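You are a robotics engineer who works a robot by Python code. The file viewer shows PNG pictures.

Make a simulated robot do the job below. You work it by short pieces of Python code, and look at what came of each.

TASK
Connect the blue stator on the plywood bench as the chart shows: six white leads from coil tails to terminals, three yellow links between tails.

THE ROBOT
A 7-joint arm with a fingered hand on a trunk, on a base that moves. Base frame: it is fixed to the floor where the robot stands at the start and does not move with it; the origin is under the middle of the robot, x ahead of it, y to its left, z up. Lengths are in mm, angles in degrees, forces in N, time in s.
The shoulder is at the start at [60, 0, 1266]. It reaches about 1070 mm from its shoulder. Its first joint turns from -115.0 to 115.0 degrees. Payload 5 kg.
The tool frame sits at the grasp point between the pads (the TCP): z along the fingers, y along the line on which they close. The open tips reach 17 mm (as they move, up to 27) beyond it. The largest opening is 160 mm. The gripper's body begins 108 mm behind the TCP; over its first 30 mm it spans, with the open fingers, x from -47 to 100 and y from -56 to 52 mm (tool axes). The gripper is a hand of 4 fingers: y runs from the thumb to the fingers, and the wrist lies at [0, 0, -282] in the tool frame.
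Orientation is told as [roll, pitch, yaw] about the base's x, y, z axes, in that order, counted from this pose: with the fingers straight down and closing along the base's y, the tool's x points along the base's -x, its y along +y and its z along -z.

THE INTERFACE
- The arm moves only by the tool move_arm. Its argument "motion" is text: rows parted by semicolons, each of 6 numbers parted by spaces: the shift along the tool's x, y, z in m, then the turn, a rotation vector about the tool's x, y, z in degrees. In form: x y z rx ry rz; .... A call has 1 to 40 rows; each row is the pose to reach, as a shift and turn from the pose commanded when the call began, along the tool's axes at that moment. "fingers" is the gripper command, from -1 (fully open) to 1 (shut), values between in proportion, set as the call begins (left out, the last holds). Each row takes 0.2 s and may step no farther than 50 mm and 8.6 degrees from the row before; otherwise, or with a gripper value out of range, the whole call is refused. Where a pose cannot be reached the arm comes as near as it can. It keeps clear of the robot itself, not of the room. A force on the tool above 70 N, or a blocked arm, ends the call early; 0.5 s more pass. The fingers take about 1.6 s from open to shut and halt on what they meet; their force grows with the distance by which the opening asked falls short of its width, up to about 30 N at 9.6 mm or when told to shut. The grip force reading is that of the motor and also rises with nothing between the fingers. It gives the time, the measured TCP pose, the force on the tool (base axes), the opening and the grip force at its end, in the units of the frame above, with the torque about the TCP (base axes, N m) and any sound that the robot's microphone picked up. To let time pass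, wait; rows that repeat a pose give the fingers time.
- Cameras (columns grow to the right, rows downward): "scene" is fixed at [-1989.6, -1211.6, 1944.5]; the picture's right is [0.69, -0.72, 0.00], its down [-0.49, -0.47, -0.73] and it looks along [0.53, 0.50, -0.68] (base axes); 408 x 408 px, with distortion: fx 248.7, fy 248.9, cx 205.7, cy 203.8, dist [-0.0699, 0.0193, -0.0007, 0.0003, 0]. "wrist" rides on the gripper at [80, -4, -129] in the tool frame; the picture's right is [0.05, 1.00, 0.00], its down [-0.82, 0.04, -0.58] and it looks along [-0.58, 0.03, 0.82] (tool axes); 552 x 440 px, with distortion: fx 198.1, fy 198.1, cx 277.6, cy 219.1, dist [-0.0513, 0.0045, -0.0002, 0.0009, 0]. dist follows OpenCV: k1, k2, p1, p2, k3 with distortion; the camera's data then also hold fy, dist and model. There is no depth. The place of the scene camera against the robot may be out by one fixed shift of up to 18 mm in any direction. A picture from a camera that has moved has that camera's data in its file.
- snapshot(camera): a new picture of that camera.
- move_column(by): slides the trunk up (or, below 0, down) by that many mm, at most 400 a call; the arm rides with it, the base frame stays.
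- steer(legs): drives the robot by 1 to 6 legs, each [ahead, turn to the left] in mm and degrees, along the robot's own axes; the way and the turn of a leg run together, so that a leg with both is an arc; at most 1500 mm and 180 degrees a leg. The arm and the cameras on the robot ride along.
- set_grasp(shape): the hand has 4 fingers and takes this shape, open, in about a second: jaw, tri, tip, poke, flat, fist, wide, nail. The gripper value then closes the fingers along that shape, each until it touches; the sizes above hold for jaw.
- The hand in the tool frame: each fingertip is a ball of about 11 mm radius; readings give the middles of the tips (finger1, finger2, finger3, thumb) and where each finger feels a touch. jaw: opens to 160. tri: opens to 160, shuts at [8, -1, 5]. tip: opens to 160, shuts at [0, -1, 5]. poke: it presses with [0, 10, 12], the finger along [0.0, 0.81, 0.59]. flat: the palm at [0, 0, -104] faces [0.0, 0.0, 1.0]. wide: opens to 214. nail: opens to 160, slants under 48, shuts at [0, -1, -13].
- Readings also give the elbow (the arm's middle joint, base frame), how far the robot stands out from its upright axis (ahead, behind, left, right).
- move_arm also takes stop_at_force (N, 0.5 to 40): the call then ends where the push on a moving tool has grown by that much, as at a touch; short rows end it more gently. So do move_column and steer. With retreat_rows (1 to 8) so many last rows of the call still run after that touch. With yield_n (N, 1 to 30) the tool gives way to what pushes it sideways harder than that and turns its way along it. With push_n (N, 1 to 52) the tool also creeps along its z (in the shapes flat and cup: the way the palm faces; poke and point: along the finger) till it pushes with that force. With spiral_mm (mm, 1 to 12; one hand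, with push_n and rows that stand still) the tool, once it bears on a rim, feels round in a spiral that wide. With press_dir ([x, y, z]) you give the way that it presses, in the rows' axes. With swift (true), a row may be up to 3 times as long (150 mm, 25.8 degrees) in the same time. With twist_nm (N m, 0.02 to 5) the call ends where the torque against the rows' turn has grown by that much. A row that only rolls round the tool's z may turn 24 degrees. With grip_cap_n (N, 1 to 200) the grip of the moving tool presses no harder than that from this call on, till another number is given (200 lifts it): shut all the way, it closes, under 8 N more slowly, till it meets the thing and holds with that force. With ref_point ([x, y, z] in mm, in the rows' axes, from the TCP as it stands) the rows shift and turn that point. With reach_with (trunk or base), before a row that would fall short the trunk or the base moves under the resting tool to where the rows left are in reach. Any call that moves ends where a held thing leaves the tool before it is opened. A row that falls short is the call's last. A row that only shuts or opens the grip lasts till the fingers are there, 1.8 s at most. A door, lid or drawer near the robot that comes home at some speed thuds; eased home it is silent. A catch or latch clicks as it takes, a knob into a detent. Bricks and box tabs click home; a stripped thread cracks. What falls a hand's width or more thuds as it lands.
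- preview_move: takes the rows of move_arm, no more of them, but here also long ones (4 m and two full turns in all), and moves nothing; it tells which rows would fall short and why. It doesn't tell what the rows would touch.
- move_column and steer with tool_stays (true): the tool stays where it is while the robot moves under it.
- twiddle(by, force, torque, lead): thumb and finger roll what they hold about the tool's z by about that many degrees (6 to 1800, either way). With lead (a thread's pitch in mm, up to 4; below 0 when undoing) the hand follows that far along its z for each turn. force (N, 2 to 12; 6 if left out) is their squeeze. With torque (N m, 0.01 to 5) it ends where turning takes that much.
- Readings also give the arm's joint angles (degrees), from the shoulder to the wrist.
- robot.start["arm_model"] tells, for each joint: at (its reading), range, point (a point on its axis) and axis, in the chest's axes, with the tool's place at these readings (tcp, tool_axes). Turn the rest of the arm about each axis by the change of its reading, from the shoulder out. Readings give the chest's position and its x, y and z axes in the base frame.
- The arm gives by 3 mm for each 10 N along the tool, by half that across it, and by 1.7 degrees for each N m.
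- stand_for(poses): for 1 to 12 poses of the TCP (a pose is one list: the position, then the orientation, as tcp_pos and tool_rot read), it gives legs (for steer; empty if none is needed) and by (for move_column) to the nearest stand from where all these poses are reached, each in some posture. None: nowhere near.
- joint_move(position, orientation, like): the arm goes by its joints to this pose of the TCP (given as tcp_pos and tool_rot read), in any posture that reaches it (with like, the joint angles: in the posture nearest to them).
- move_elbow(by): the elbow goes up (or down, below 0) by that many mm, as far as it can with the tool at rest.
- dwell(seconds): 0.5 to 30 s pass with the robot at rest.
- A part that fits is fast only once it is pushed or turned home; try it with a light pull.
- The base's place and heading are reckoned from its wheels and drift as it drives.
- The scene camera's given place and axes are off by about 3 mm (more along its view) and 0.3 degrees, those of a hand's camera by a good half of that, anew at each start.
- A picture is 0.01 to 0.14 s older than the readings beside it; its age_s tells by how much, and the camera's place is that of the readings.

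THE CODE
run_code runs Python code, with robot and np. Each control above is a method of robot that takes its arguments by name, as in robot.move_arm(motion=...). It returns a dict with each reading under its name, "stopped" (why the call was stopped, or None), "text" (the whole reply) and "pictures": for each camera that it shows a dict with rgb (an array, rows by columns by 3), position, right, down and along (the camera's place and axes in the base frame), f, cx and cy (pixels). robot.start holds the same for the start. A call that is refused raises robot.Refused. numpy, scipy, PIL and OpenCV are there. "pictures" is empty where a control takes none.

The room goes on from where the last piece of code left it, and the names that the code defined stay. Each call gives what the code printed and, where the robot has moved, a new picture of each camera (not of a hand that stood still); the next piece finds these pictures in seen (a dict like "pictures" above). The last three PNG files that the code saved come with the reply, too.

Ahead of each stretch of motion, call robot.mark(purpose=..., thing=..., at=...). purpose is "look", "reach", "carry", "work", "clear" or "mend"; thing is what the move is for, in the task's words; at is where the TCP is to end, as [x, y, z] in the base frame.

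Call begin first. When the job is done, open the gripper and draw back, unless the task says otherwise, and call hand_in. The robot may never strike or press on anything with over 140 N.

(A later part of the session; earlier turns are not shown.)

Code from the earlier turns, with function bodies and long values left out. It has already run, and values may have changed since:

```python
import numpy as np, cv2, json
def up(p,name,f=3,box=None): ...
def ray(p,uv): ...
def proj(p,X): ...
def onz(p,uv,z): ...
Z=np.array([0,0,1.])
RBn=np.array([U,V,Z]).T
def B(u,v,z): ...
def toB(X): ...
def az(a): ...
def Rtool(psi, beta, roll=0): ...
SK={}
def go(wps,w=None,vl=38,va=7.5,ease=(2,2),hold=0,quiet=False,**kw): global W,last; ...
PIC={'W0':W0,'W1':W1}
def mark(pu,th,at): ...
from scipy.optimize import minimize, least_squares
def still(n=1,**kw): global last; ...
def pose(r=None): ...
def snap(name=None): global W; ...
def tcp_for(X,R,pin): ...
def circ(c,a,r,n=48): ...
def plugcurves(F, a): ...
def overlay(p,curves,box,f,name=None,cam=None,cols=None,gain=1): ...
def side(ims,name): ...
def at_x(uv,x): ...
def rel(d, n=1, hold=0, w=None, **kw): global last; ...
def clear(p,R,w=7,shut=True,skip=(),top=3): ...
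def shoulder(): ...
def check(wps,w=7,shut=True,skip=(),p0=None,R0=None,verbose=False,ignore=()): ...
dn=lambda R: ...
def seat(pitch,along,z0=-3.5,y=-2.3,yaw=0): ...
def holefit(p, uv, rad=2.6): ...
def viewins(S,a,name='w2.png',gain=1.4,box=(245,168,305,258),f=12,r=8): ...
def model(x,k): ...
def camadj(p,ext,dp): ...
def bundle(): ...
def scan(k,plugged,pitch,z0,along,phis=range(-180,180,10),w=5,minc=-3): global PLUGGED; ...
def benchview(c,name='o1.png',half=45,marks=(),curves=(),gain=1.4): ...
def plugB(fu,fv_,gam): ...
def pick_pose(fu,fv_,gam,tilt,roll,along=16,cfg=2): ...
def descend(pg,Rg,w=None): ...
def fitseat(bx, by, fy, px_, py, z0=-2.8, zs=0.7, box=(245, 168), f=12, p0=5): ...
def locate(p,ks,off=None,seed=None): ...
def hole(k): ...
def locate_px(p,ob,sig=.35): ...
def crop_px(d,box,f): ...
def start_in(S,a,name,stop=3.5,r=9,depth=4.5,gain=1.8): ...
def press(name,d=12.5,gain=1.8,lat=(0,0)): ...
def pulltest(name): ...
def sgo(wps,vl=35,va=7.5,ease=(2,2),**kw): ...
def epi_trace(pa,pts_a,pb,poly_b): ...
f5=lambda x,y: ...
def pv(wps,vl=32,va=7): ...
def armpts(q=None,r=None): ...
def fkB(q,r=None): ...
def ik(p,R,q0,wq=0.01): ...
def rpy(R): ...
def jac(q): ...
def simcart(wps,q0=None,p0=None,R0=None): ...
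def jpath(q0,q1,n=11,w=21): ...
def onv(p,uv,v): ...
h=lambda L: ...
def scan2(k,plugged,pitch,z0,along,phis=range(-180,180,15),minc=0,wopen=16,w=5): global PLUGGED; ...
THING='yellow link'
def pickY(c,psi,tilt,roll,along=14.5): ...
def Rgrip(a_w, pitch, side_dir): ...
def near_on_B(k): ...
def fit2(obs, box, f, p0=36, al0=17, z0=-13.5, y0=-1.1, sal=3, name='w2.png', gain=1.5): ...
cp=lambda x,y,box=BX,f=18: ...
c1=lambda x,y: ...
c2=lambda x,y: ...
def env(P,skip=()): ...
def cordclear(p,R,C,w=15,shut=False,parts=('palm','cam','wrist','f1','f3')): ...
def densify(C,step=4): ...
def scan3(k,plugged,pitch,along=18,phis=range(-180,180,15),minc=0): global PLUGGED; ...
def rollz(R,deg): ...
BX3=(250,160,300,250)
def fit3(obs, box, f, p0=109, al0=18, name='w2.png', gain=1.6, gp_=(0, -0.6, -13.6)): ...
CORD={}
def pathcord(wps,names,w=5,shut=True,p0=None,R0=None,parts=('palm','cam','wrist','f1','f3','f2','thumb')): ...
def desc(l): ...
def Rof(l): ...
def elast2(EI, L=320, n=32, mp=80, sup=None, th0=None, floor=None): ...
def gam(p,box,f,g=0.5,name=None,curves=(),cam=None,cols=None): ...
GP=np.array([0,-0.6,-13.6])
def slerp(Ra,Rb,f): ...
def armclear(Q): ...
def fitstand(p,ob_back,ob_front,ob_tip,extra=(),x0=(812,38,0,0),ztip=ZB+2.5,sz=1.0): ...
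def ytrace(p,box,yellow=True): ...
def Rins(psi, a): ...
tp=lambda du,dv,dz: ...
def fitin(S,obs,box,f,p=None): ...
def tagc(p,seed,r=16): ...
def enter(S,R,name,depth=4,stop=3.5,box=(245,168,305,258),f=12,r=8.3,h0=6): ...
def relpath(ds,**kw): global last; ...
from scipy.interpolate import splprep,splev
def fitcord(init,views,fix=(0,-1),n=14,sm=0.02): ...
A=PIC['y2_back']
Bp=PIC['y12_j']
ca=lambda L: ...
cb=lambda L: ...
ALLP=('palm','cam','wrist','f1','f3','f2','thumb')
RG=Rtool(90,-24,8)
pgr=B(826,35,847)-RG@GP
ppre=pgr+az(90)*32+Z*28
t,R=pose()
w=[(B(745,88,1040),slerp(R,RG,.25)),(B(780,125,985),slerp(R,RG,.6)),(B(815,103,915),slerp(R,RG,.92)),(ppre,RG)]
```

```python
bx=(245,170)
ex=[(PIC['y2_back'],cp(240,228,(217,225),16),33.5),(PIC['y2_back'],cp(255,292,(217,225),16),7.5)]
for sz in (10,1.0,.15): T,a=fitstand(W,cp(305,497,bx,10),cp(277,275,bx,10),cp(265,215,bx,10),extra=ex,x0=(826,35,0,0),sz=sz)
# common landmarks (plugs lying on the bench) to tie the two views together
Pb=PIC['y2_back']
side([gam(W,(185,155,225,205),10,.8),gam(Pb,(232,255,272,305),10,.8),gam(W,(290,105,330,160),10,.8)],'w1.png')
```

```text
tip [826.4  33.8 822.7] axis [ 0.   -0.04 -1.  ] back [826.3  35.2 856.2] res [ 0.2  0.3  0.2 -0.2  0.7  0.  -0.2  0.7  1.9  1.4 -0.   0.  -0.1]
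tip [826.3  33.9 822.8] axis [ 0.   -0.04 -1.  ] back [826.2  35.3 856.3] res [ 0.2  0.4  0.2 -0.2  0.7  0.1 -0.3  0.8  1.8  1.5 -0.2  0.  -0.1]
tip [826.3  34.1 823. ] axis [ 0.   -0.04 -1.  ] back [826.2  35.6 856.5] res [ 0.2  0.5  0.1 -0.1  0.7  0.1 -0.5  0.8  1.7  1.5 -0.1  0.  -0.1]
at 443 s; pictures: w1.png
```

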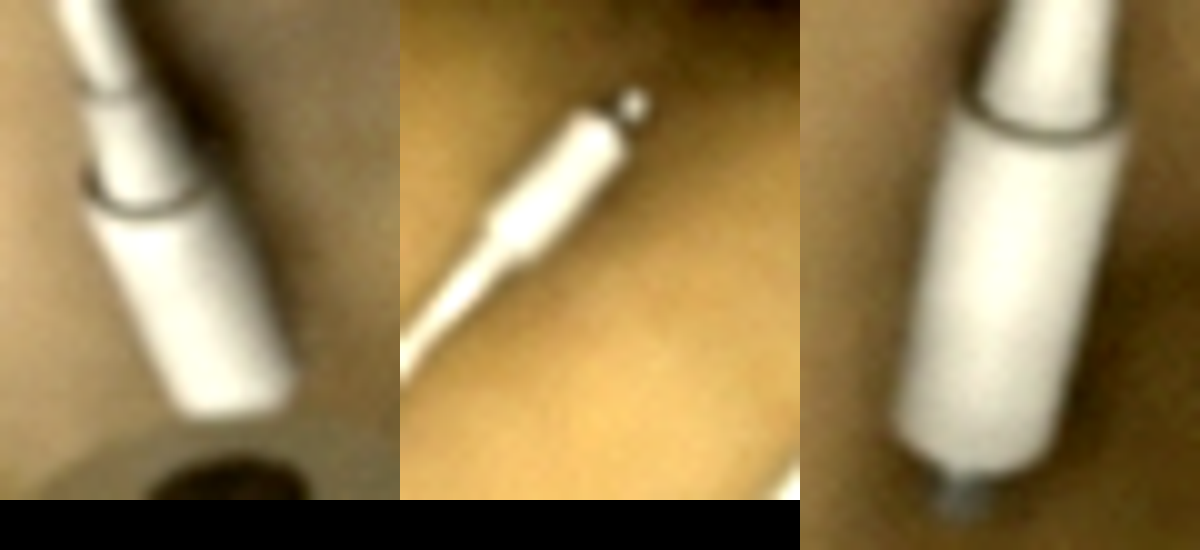

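```python
T,a=fitstand(W,cp(305,497,bx,10),cp(277,275,bx,10),cp(265,215,bx,10),extra=ex,x0=(826,35,0,0),sz=1.0)
G=T-26.5*a;pgr=G-RG@np.array([0.8,-1.2,-13.4]);print(toB(pgr),clear(pgr,RG,17,False,top=2))
mark('reach',THING,pgr)
go([(pgr+az(90)*12+Z*4,RG),(pgr,RG)],vl=6,ease=(0,0),stop_at_force=4)
snap('y2_g3');gam(W,(245,160,305,260),10,.7,'w2.png',curves=plugcurves(T-7.5*a,a))
t,R=pose();print(((G-t)@R).round(1))
```

```text
tip [826.3  33.9 822.8] axis [ 0.   -0.04 -1.  ] back [826.2  35.3 856.3] res [ 0.2  0.4  0.2 -0.2  0.7  0.1 -0.3  0.8  1.8  1.5 -0.2  0.  -0.1]
[829.11672376  28.85175048 837.65283057] [(5.9, 'thumb', 'stator'), (15.3, 'thumb', 'bench')]
t 445.6 tcpB [831.   28.6 837.7] rot [8.9, -23.5, -122.8] F [0.2 0.2 0. ] w 17.2 g 0.1 stop None
  q [31.5, 84.2, 60.3, 90.4, 104.1, -92.5, -87.1] tips [0.0, 19.0, -11.5] [-0.1, -21.8, -14.4]
  rows 8 err [ 1.9 -0.2  0. ] [ 0.13 -0.26  0.31]
   ["joints allow a turn about the tool's z of: [300.0, -90.0]"]
  snap y2_g3 tcp [830.3  29.  837.6]
[  0.7  -2.3 -13.5]
at 446 s; pictures: scene, wrist, w2.png
```

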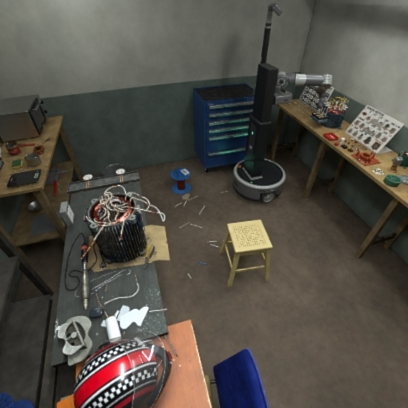

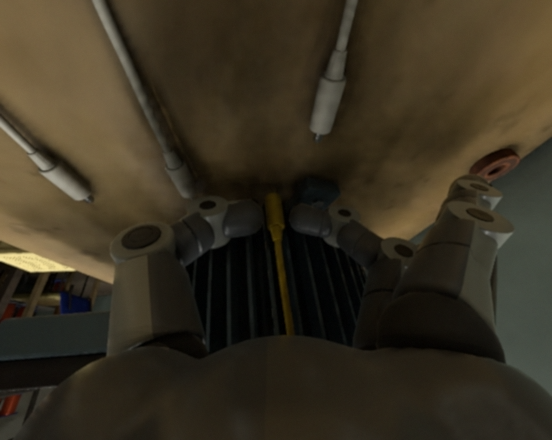

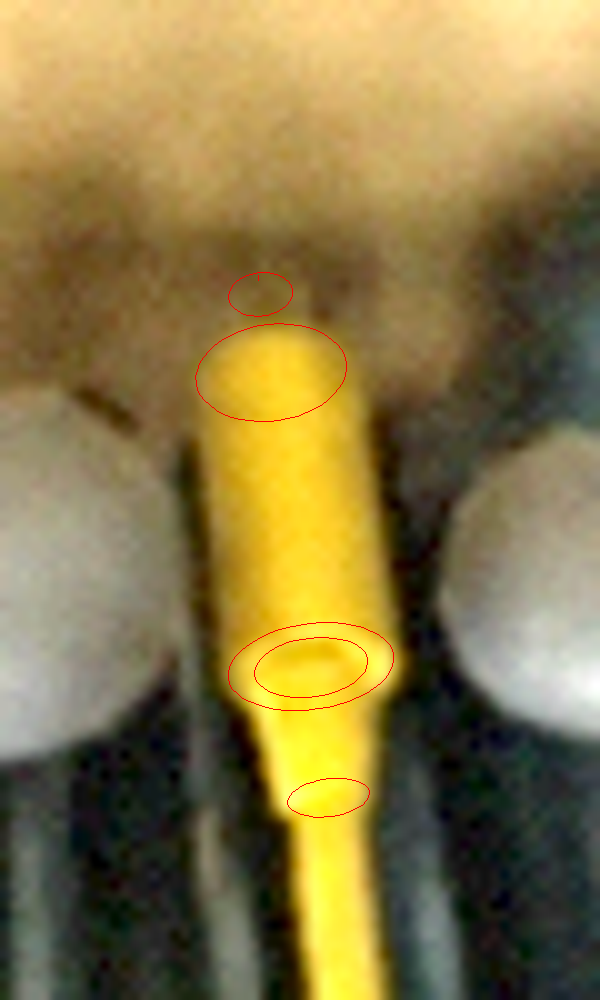

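```python
mark('work',THING,pose()[0])
still(1,fingers=1,grip_cap_n=20)
snap('y2_g4')
side([gam(W,BX3,12,.7)],'w2.png')
```

```text
t 446.9 tcpB [831.   28.4 837.4] rot [8.9, -23.5, -122.8] F [ 0.5 -0.2  0.1] w 7.5 g 20.2 stop None
  q [31.5, 84.2, 60.3, 90.5, 104.1, -92.4, -87.1] tips [-0.3, 13.1, -12.9] [0.0, -16.2, -15.1]
   ['touch: [-, [0.3, 4.8, -13.6], -, [0.4, -7.0, -13.0]]']
  snap y2_g4 tcp [830.3  28.7 837.3]
at 447 s; pictures: scene, wrist, w2.png
```

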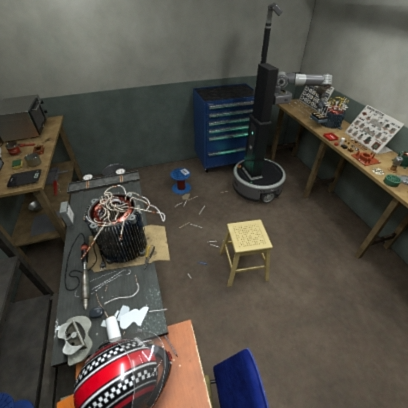

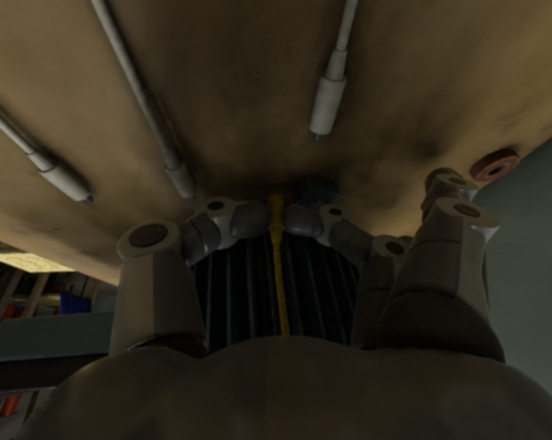

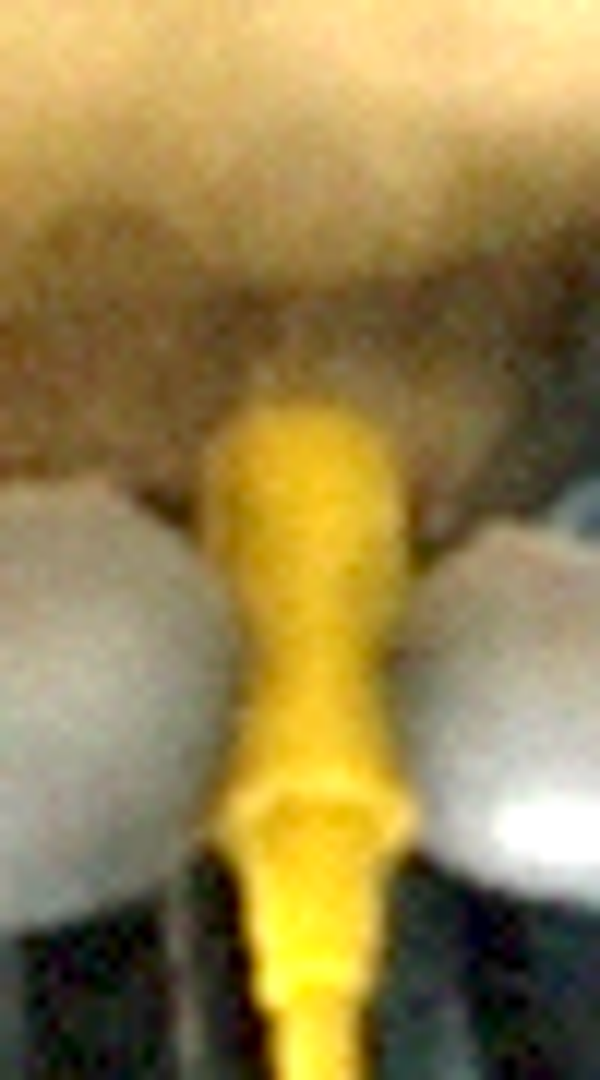

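```python
F_,a_,PIN=fit3({'back':(318,778),'front':(305,400),'boot':(316,985)},BX3,12,p0=112,gain=3.5,gp_=(0.4,-1.0,-13.3),name=None)
print(F_,a_);t,R=pose()
R8=Rins(42,a_);ph=tcp_for(SK['8']+B(4,-2,88),R8,PIN);print(toB(ph))
w=[(t+B(0,26,45),R),(B(826,72,1000),Rins(88,a_)),(B(820,48,1135),Rins(82,a_)),(B(826,-45,1178),Rins(62,a_)),(B(864,-132,1160),Rins(45,a_)),(ph,R8)]
check(w);print(pv(w,28,6.5),pathcord(w,['Y104','Y612','W1','U2'],7))
Q,em=simcart(w);print(em,np.abs(np.diff(Q,axis=0)).max(),Q[::10].round(),Q[-1].round());print(armpts(Q[-1]).round())
Q,em=simcart(w+[(SK['8']-R8@F_,R8)]);print(em,Q[-1].round(),clear(SK['8']-R8@F_,R8,7,True),clear(SK['8']-R8@F_,R8,16,False))
```

```text
seat [ 1.143e+02  1.790e+01 -1.000e-01 -1.500e+00 -2.900e+00] res [-0.4 -0.2  0.2  0.   0.6  0.3  0.2 -0.  -0.1 -0.3 -0.5]
[ 7.68627589 -2.39125605  3.00777481] [ 0.41081117 -0.0513613   0.91027259]
[ 871.42282997 -149.1742413  1131.22169725]
n 37 wrist dist 599 746 min at 3 [(13.8, 'thumb', 'stator', 0), (17.2, 'f1', 'bench', 0), (40.2, 'palm', 'tags', 0), (46.3, 'palm', 'coil', 0), (49.2, 'wrist', 'wall', 36)]
(22, 'every row is in reach') {'Y104': (22.5, 'thumb', 36), 'Y612': (20.5, 'thumb', 36), 'W1': (39.4, 'thumb', 36), 'U2': (60.2, 'thumb', 36)}
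0.018335284607017176 3.6461787183132657 [[  31.   83.   61.   91.  105.  -93.  -87.]
 [  28.   73.   66.   90.  124. -103.  -86.]
 [  29.   62.   69.   87.  141. -112.  -86.]
 [  33.   55.   68.   79.  155. -121.  -81.]
 [  33.   62.   66.   59.  160. -133.  -73.]] [  30.   67.   60.   47.  160. -132.  -74.]
[[ 221.   45. 1164.]
 [ 221.   45. 1264.]
 [ 314.   -7. 1309.]
 [ 556. -103. 1394.]
 [ 687. -111. 1408.]
 [ 949.  -62. 1388.]
 [ 929.  -83. 1324.]
 [ 871. -149. 1131.]]
0.016995744465118978 [  28.   68.   46.   53.  157. -112.  -82.] [(7.3, 'f2', 'tails'), (12.8, 'f2', 'tags'), (18.3, 'thumb', 'plug7')] [(9.2, 'f2', 'tails'), (13.0, 'f2', 'tags'), (19.1, 'thumb', 'plug7')]
at 447 s; pictures: scene, wrist
```

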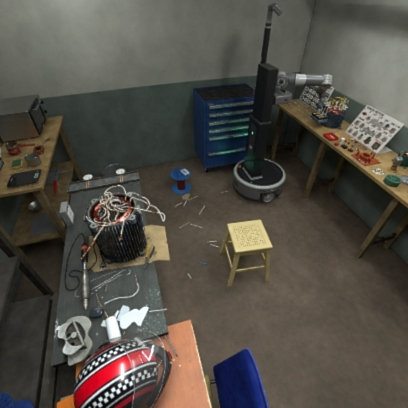

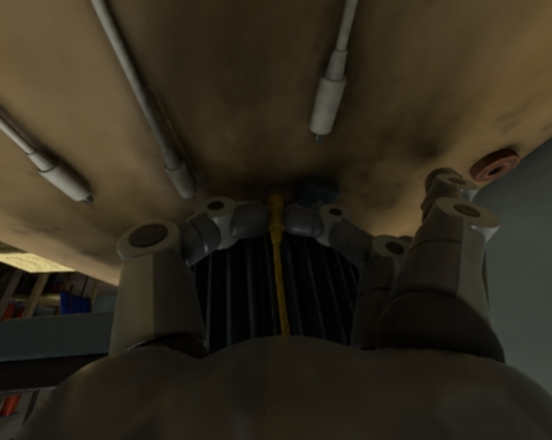

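```python
R8=Rins(50,a_);ph=tcp_for(SK['8']+B(6,-2,85),R8,PIN)
w=[(t+B(0,26,45),R),(B(826,72,1000),Rins(88,a_)),(B(820,48,1132),Rins(83,a_)),(B(826,-45,1172),Rins(68,a_)),(B(864,-132,1158),Rins(53,a_)),(ph,R8)]
mark('carry',THING,SK['8']-R8@F_)
sgo(w,vl=26,va=6)
snap('y8_a');up(W,'w1.png',2)
overlay(W,[circ(SK[k],Z,8.2) for k in ('7','8','9')],(190,70,370,290),5,'w2.png',gain=1.5)
```

```text
t 452.0 tcpB [ 873.  -151.2 1128.8] rot [3.7, -24.9, -161.1] F [-1.3 -0.4  1.2] w 7.4 g 19.9 stop None
  q [30.5, 64.3, 56.2, 52.8, 156.9, -124.7, -83.7] tips [-0.3, 13.1, -12.9] [0.0, -16.2, -15.1]
  rows 23 err [-1.2 -1.7  0.6] [-0.61  0.47 -0.08]
   ['touch: [-, [0.2, 5.6, -13.1], -, [0.4, -5.9, -12.9]]', "joints allow a turn about the tool's z of: [260.0, -120.0]"]
  snap y8_a tcp [ 872.6 -150.3 1129.5]
at 452 s; pictures: scene, wrist, w1.png, w2.png
```

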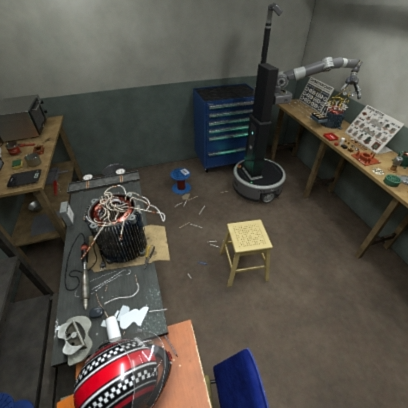

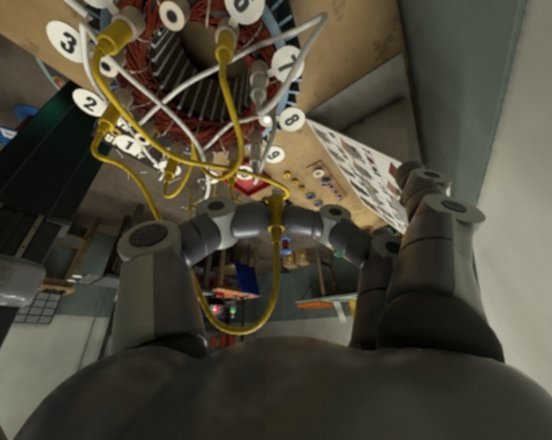

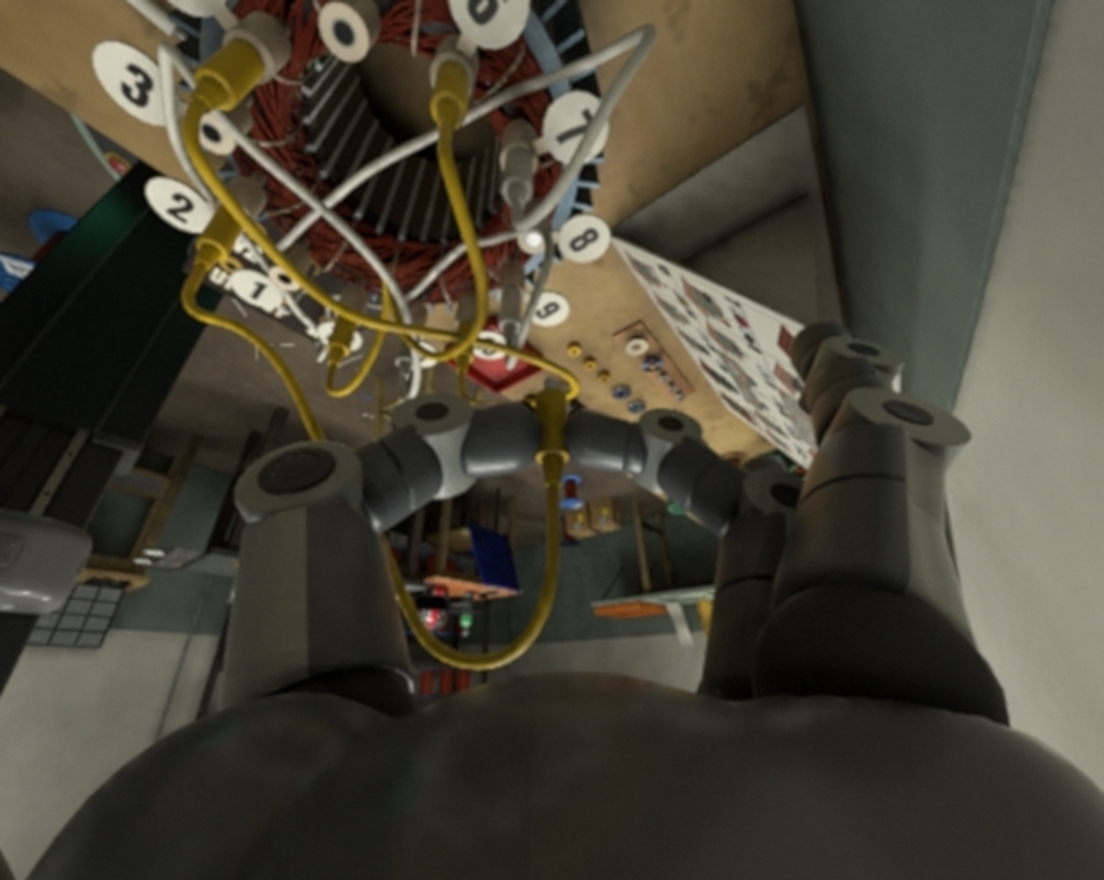

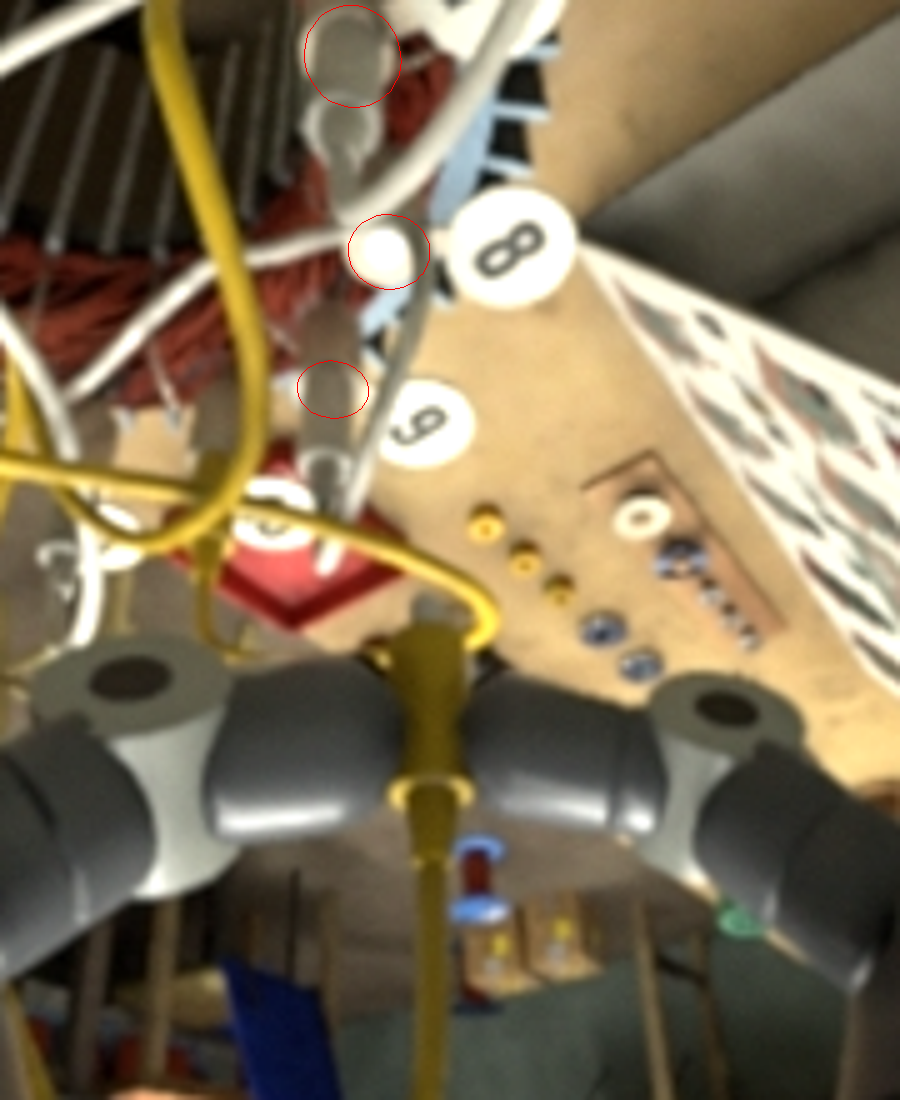

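```python
C=W;cc=lambda L:np.array([cp(x,y,(190,70),5) for x,y in L]);c2=lambda L:np.array(h(L))
def fitcord(init,views,fix=(0,-1),n=9,sm=0.1):
    C=densify(np.array(init,float),2);X0=C[np.linspace(0,len(C)-1,n).astype(int)]
    def curve(X):
        tck,_=splprep(X.T,s=0,u=np.linspace(0,1,len(X)));return np.array(splev(np.linspace(0,1,120),tck)).T
    def res(x):
        X=x.reshape(-1,3);Cb=curve(X)@RBn.T;r=[]
        for p,pl in views:
            uv=proj(p,Cb);a,b=uv[:-1],uv[1:];d=b-a
            tt=np.clip(((pl[:,None]-a)*d).sum(2)/((d*d).sum(1)+1e-9),0,1);r+=list(np.linalg.norm(a+d*tt[...,None]-pl[:,None],axis=2).min(1)/2)
        L=np.linalg.norm(np.diff(X,axis=0),axis=1)
        return np.r_[r,(np.diff(X,2,axis=0)*sm*.4).ravel(),(L-L.mean())*.1,L*.03,np.concatenate([(X[i]-X0[i]) for i in fix])*.5,(X-X0).ravel()*.01]
    o=least_squares(res,X0.ravel(),max_nfev=80);C=curve(o.x.reshape(-1,3))
    print('len',np.linalg.norm(np.diff(C,axis=0),axis=1).sum().round(),'rms',(2*np.sqrt((o.fun[:sum(len(v[1]) for v in views)]**2).mean())).round(2),o.x.reshape(-1,3).round().astype(int).tolist());return C
CORD['Y104']=fitcord([(839,-22,1063),(840,-32,1085),(843,-60,1092),(848,-95,1098),(855,-125,1105),(860,-155,1112),(835,-172,1098),(801,-160,1063)],
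 [(A,ca([(183,740),(188,660),(230,590),(330,535),(450,465),(520,380),(560,290),(615,215),(640,120),(700,92),(800,135),(900,215),(955,310),(945,400),(928,470)])),
  (Bp,cb([(150,1095),(85,1065),(65,1025),(150,960),(290,860),(385,740),(450,570),(520,480),(630,370),(690,260),(735,120),(850,62),(980,110),(1080,240),(1130,420),(1135,580)])),
  (C,c2([(200,100),(192,130),(215,185),(265,245),(320,300),(380,327),(460,337),(530,357),(575,385),(465,390),(465,360)]))],n=11)
CORD['Y612']=fitcord([(889,-73,1063),(885,-78,1095),(860,-105,1108),(830,-120,1085),(812,-105,1050),(790,-110,1050),(760,-115,1080),(751,-109,1063)],
 [(A,ca([(208,460),(200,340),(240,230),(340,165),(440,145),(550,180),(640,220),(705,290),(718,400),(690,550),(655,670),(675,725),(720,738),(850,675),(960,605),(1040,562),(1078,600),(1030,740)])),
  (Bp,cb([(290,600),(205,500),(183,420),(230,320),(330,250),(430,238),(560,275),(680,345),(760,440),(792,560),(795,720),(800,850),(870,895),(980,880),(1090,853),(1160,880),(1182,970),(1165,1040)])),
  (C,c2([(446,130),(455,190),(478,260),(480,320),(440,356),(405,335),(388,290),(378,340),(362,380),(338,395),(333,365)]))],n=12)
CORD['W1']=fitcord([(838,-160,1063),(850,-158,1085),(880,-150,1090),(900,-135,1065),(875,-130,1030),(830,-130,1010),(775,-130,1005)],
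 [(A,ca([(748,400),(752,290),(710,225),(640,192),(520,205),(455,265),(440,360),(460,465),(520,570),(590,665),(700,805),(800,865),(905,915)])),
  (Bp,cb([(960,450),(930,340),(860,275),(750,238),(650,235),(580,265),(570,320),(600,390),(660,490),(760,595),(860,715),(940,820),(1040,900),(1140,985)])),
  (C,cc([(330,510),(325,570),(360,490),(400,370),(425,280),(415,235),(340,235),(250,258),(160,310),(80,390)]))],fix=(0,),n=11)
CORD['U2']=fitcord([(889,-110,1063),(900,-106,1086),(945,-101,1080),(975,-110,1055),(950,-98,1020),(889,-86,1005),(850,-75,1008)],
 [(A,ca([(348,390),(335,290),(295,215),(240,192),(160,225),(105,300),(100,380),(130,465),(175,525),(290,715),(320,760)])),
  (Bp,cb([(480,462),(400,360),(320,280),(260,250),(222,285),(255,345),(350,440),(440,535),(540,670),(620,790)])),
  (C,c2([(516,205),(525,225),(570,170),(610,105),(640,55),(648,32),(600,58),(540,82),(470,115),(400,155)]))],fix=(0,),n=10)
for du,dv in ((0,0),(-12,8),(10,-14)):
  for dz in (50,30,15,0):
    p=SK['8']+B(du,dv,dz)-R8@F_;print((du,dv,dz),[(k,cordclear(p,R8,CORD[k],7,True,ALLP)) for k in ('Y104','Y612','W1','U2')])
```

```text
len 278.0 rms 0.81 [[838, -21, 1063], [832, -34, 1084], [823, -62, 1090], [829, -87, 1099], [841, -112, 1095], [856, -136, 1094], [868, -159, 1098], [861, -181, 1094], [836, -181, 1088], [812, -166, 1085], [803, -159, 1062]]
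len 277.0 rms 0.73 [[890, -73, 1062], [891, -79, 1086], [884, -94, 1097], [872, -112, 1100], [847, -124, 1096], [825, -121, 1088], [814, -106, 1068], [812, -99, 1042], [794, -109, 1046], [777, -119, 1065], [760, -116, 1083], [752, -108, 1063]]
len 242.0 rms 0.84 [[839, -159, 1062], [845, -154, 1085], [862, -142, 1091], [881, -131, 1084], [889, -129, 1064], [882, -129, 1040], [865, -134, 1024], [843, -131, 1013], [820, -130, 1003], [796, -132, 1001], [771, -131, 1004]]
len 246.0 rms 1.0 [[890, -108, 1063], [902, -105, 1088], [926, -100, 1081], [946, -94, 1073], [954, -100, 1061], [947, -100, 1032], [924, -102, 1016], [899, -94, 1001], [870, -90, 998], [842, -79, 1008]]
(0, 0, 50) [('Y104', (-10.0, 'thumb')), ('Y612', (-10.9, 'thumb')), ('W1', (-2.0, 'thumb')), ('U2', (32.1, 'thumb'))]
(0, 0, 30) [('Y104', (-12.7, 'thumb')), ('Y612', (2.8, 'thumb')), ('W1', (5.2, 'thumb')), ('U2', (27.1, 'thumb'))]
(0, 0, 15) [('Y104', (-11.5, 'thumb')), ('Y612', (7.5, 'thumb')), ('W1', (11.0, 'f2')), ('U2', (26.0, 'thumb'))]
(0, 0, 0) [('Y104', (-4.1, 'thumb')), ('Y612', (7.5, 'thumb')), ('W1', (7.5, 'thumb')), ('U2', (28.4, 'palm'))]
(-12, 8, 50) [('Y104', (-11.1, 'thumb')), ('Y612', (-12.2, 'thumb')), ('W1', (-7.0, 'f2')), ('U2', (33.8, 'f2'))]
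(-12, 8, 30) [('Y104', (-9.2, 'thumb')), ('Y612', (-0.5, 'thumb')), ('W1', (3.1, 'f2')), ('U2', (29.4, 'f2'))]
(-12, 8, 15) [('Y104', (-10.5, 'thumb')), ('Y612', (-0.3, 'thumb')), ('W1', (10.2, 'f2')), ('U2', (28.5, 'f2'))]
(-12, 8, 0) [('Y104', (-10.5, 'thumb')), ('Y612', (-1.5, 'thumb')), ('W1', (5.4, 'f2')), ('U2', (20.8, 'f1'))]
(10, -14, 50) [('Y104', (-10.4, 'thumb')), ('Y612', (-8.1, 'thumb')), ('W1', (-8.0, 'thumb')), ('U2', (34.2, 'thumb'))]
(10, -14, 30) [('Y104', (-12.6, 'thumb')), ('Y612', (-7.2, 'thumb')), ('W1', (0.2, 'thumb')), ('U2', (28.9, 'thumb'))]
(10, -14, 15) [('Y104', (-11.0, 'thumb')), ('Y612', (1.7, 'thumb')), ('W1', (12.9, 'thumb')), ('U2', (27.3, 'thumb'))]
(10, -14, 0) [('Y104', (-4.1, 'thumb')), ('Y612', (3.6, 'thumb')), ('W1', (6.7, 'thumb')), ('U2', (26.0, 'palm'))]
at 452 s; pictures: none, as the robot has not moved
```

```python
tp=lambda du,dv,dz,S_=None:(tcp_for((SK['8'] if S_ is None else S_)+B(du,dv,dz),R8,PIN),R8)
w=[tp(26,-16,76),tp(24,-16,52),tp(10,-7,26),tp(0,0,14)];check(w)
sgo(w,vl=8,ease=(0,0),stop_at_force=5)
snap('y8_b');up(W,'w1.png',2)
side([viewins(SK['8'],a_,None,gain=1.6,box=(245,140,305,230),r=8.3),gam(W,(245,140,305,230),12,.7)],'w2.png')
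```

```text
n 7 wrist dist 720 754 min at 6 [(19.7, 'thumb', 'plug9', 6), (22.5, 'thumb', 'plug7', 6), (30.9, 'f2', 'tails', 6), (36.8, 'f2', 'tags', 6), (39.3, 'wrist', 'wall', 1)]
t 456.4 tcpB [ 870.7 -147.9 1056. ] rot [3.0, -24.1, -160.9] F [ 0.6 -0.   0.9] w 7.4 g 20.2 stop None
  q [32.5, 69.2, 57.4, 57.2, 149.5, -117.1, -83.8] tips [-0.3, 13.1, -12.9] [0.0, -16.2, -15.1]
  rows 13 err [ 2.5 -0.4 -1.2] [ 0.25 -0.08 -0.17]
   ['touch: [-, [0.2, 5.9, -12.2], -, [-0.2, -6.0, -13.2]]', "joints allow a turn about the tool's z of: [270.0, -120.0]"]
  snap y8_b tcp [ 870.9 -145.1 1056.9]
hole-pin (bench) [ -2.7  -2.5 -13.7] tool [ 2.3 -1.1 14. ] axis tilt [-0.001  0.005 -1.   ]
at 456 s; pictures: scene, wrist, w1.png, w2.png
```

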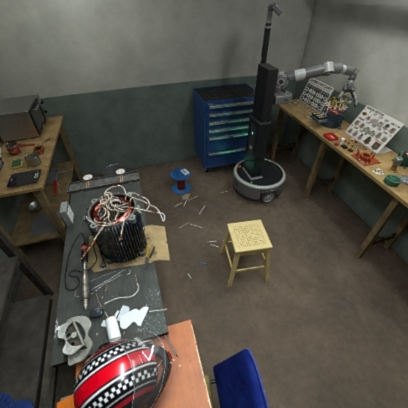

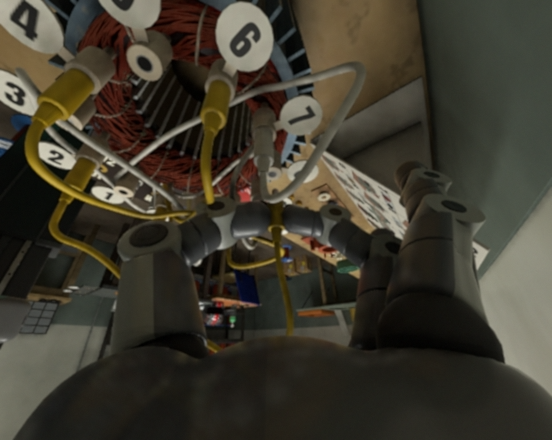

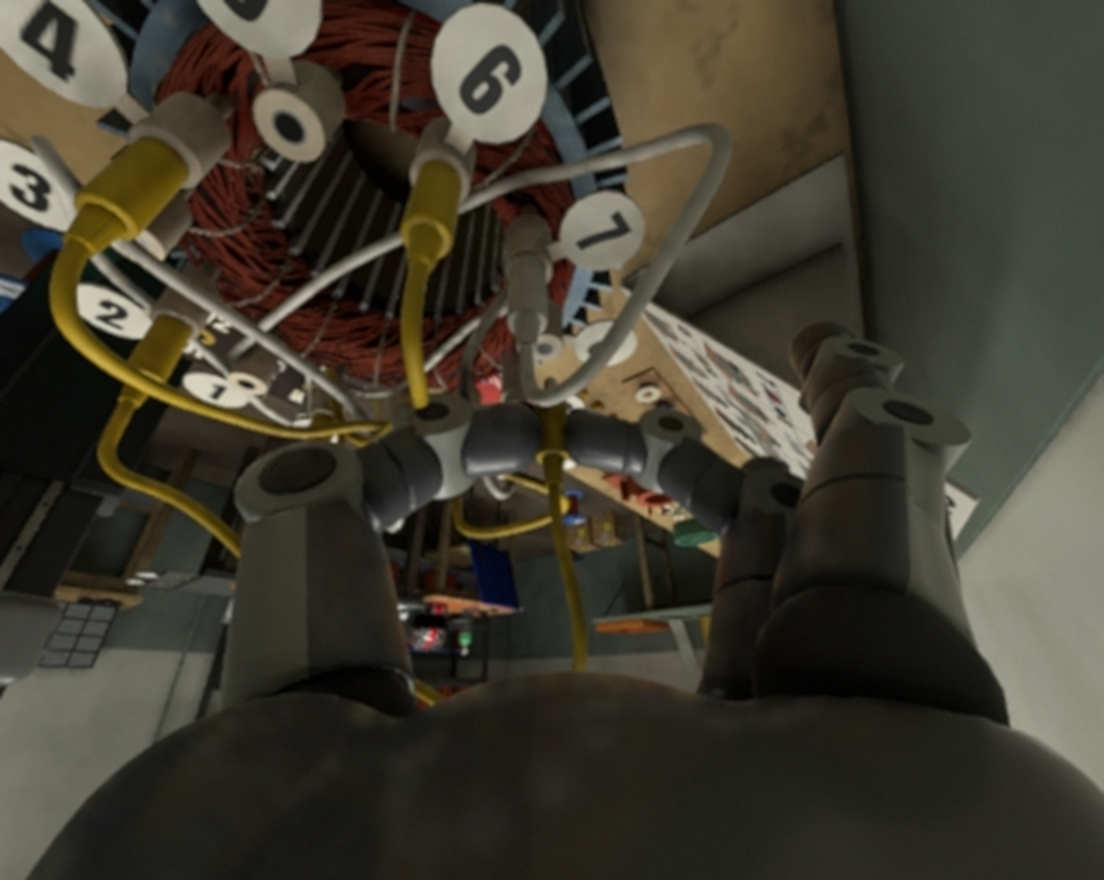

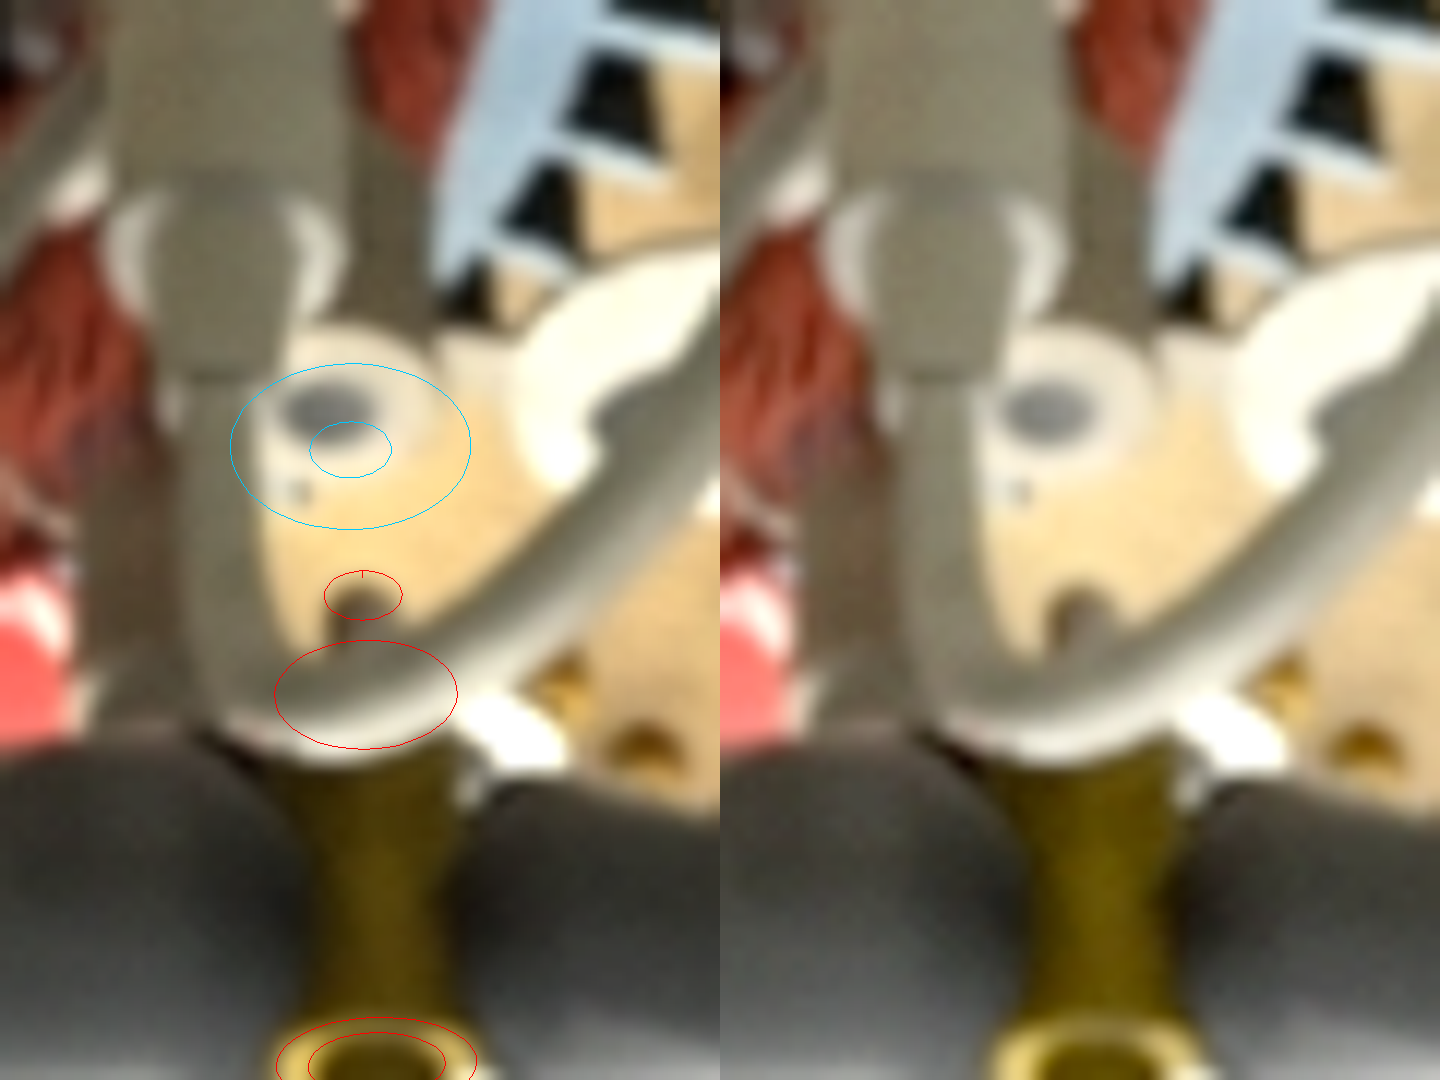

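```python
bx=(245,140)
F_,a_,PIN=fit3({'back':(378,1016),'pin':(362,584)},(245,140,305,230),12,p0=113,gain=1.5,gp_=(0.3,-1.0,-13.3),name=None)
ob={'5':holefit(W,(144.3,63.5),5),'8':holefit(W,cp(325,413,bx,12),2.8),'1':np.array((124,190.7))}
LOC=locate_px(W,ob,sig=.45);S=hole('8');print(toB(S).round(1),toB(SK['8']).round(1))
t,R=pose();d=S-t-R@PIN;print('hole-pin',toB(d).round(1))
mark('work',THING,t+d+[0,0,-10])
rel(d+[0,0,3.5],5,stop_at_force=4)
snap('y8_c')
side([viewins(S,a_,None,gain=1.6,box=(245,140,305,230),r=8.3),gam(W,(245,140,305,230),12,.7)],'w2.png')
```

```text
seat [111.1  17.5  -0.   -1.4  -3.1] res [ 0.   0.   0.1 -0.  -0.2 -0.1 -0.  -0.3 -0.5]
shift [-1.   2.1 -2.4] [-0.04 -0.07 -0.05] res {'5': [0.0, 0.0], '8': [0.1, -0.2], '1': [-0.1, 0.4]}
[ 869.3 -139.7 1024.8] [ 870.3 -141.8 1027.2]
hole-pin [ -2.7   0.8 -16.6]
t 457.8 tcpB [ 867.5 -143.6 1043.9] rot [2.9, -24.1, -160.7] F [1.  0.5 0.4] w 7.4 g 20.0 stop None
  q [32.9, 69.6, 57.2, 58.9, 148.5, -115.4, -83.5] tips [-0.3, 13.1, -12.9] [0.0, -16.2, -15.1]
   ['touch: [-, [1.1, 6.4, -12.3], -, [0.1, -6.2, -13.2]]']
  snap y8_c tcp [ 867.1 -143.6 1042.3]
hole-pin (bench) [ 1.1 -0.8 -2. ] tool [0.9 1.3 1.9] axis tilt [-0.039 -0.032 -0.999]
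at 458 s; pictures: scene, wrist, w2.png
```

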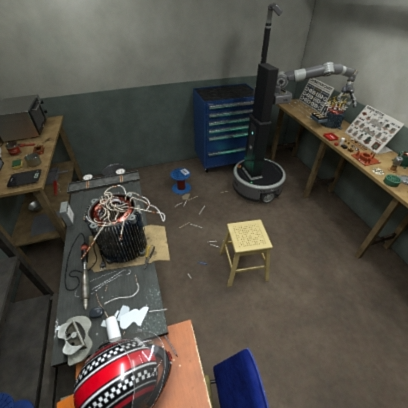

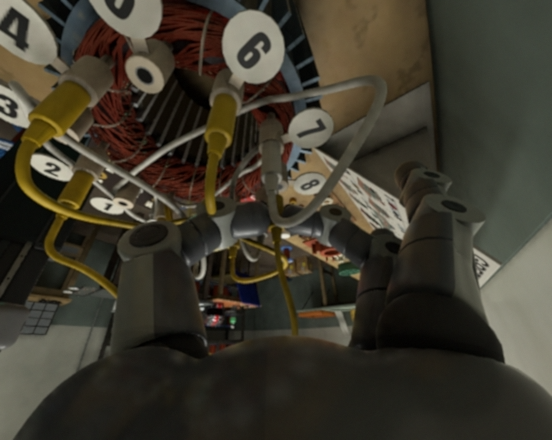

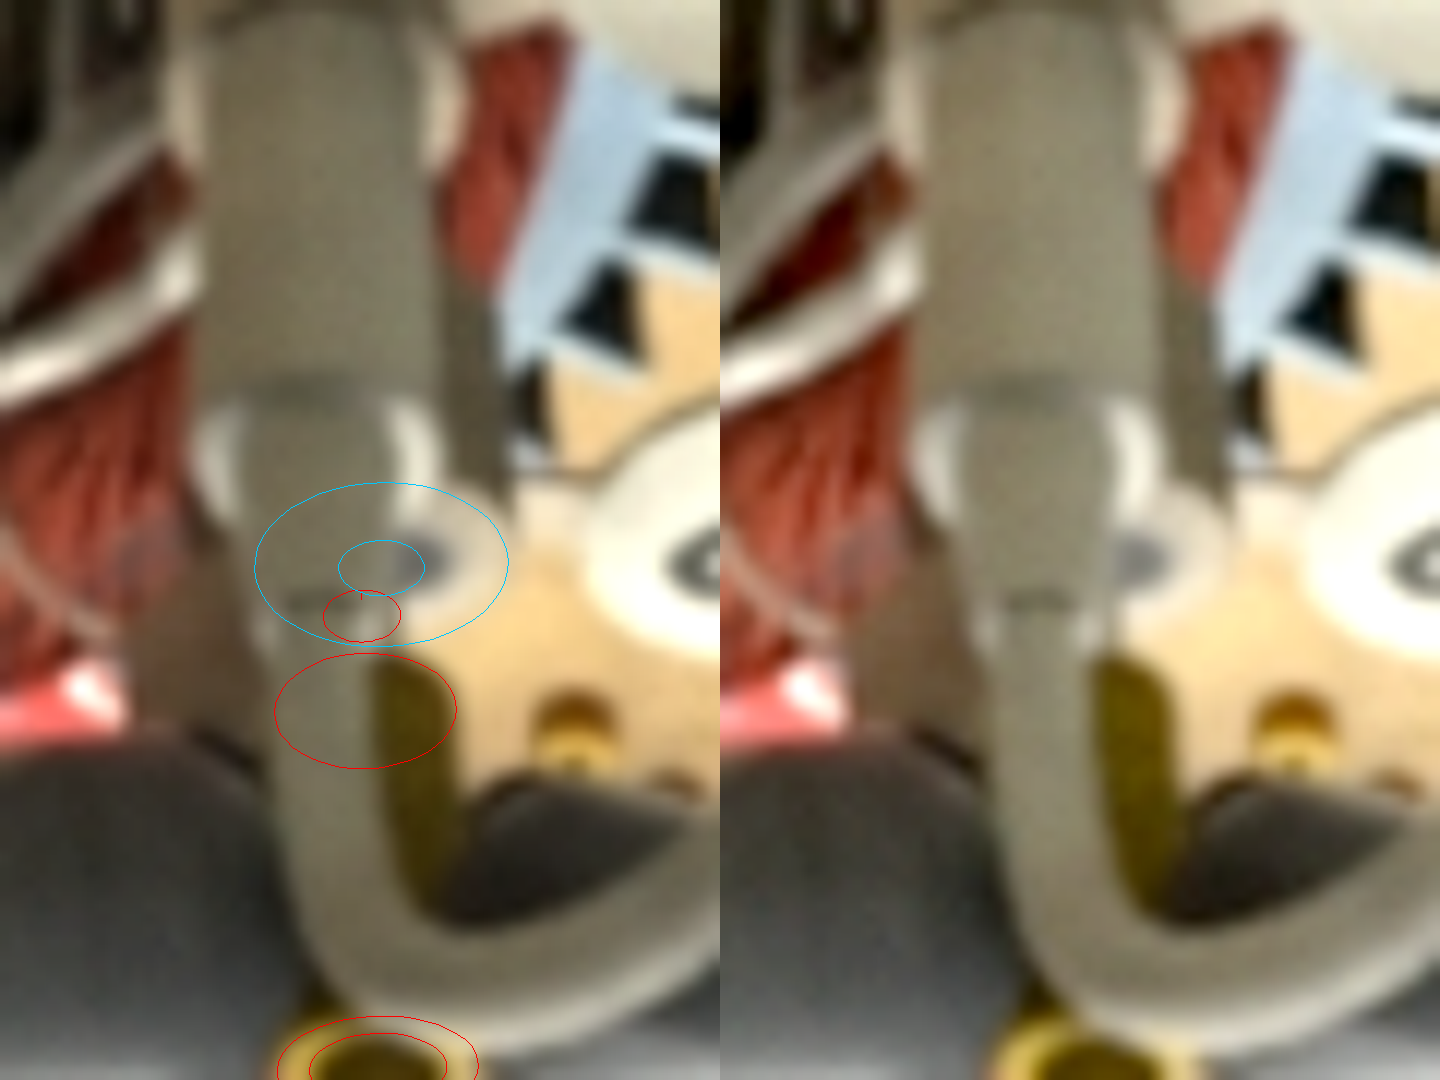

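```python
t,R=pose()
S=W['position']+ray(W,cp(392,562,bx,12))*np.linalg.norm(S-W['position'])
d=S-t-R@PIN;print(toB(d).round(1));dh=d*[1,1,0]
relpath([dh*.7,dh+Z*d[2]*.5,dh+Z*(d[2]-1.0),dh+Z*(d[2]-2.8),dh+Z*(d[2]-4.2)],stop_at_force=4)
snap('y8_d')
side([viewins(S,a_,None,gain=1.6,box=(245,140,305,230),r=8.3),gam(W,(245,140,305,230),12,.7)],'w2.png')
```

```text
[ 1.8 -1.  -2.3]
t 459.3 tcpB [ 869.1 -147.  1038.6] rot [2.9, -23.9, -160.9] F [0.9 0.5 4.9] w 7.4 g 20.3 stop None
  q [32.7, 70.3, 57.1, 58.2, 148.0, -115.0, -83.9] tips [-0.3, 13.1, -12.9] [0.0, -16.2, -15.1]
   ['touch: [-, [0.6, 5.9, -13.3], -, [0.5, -6.3, -12.1]]']
  snap y8_d tcp [ 869.3 -145.5 1038. ]
hole-pin (bench) [-0.4  0.9  2. ] tool [-0.4 -0.8 -2. ] axis tilt [-0.037 -0.033 -0.999]
at 459 s; pictures: scene, wrist, w2.png
```

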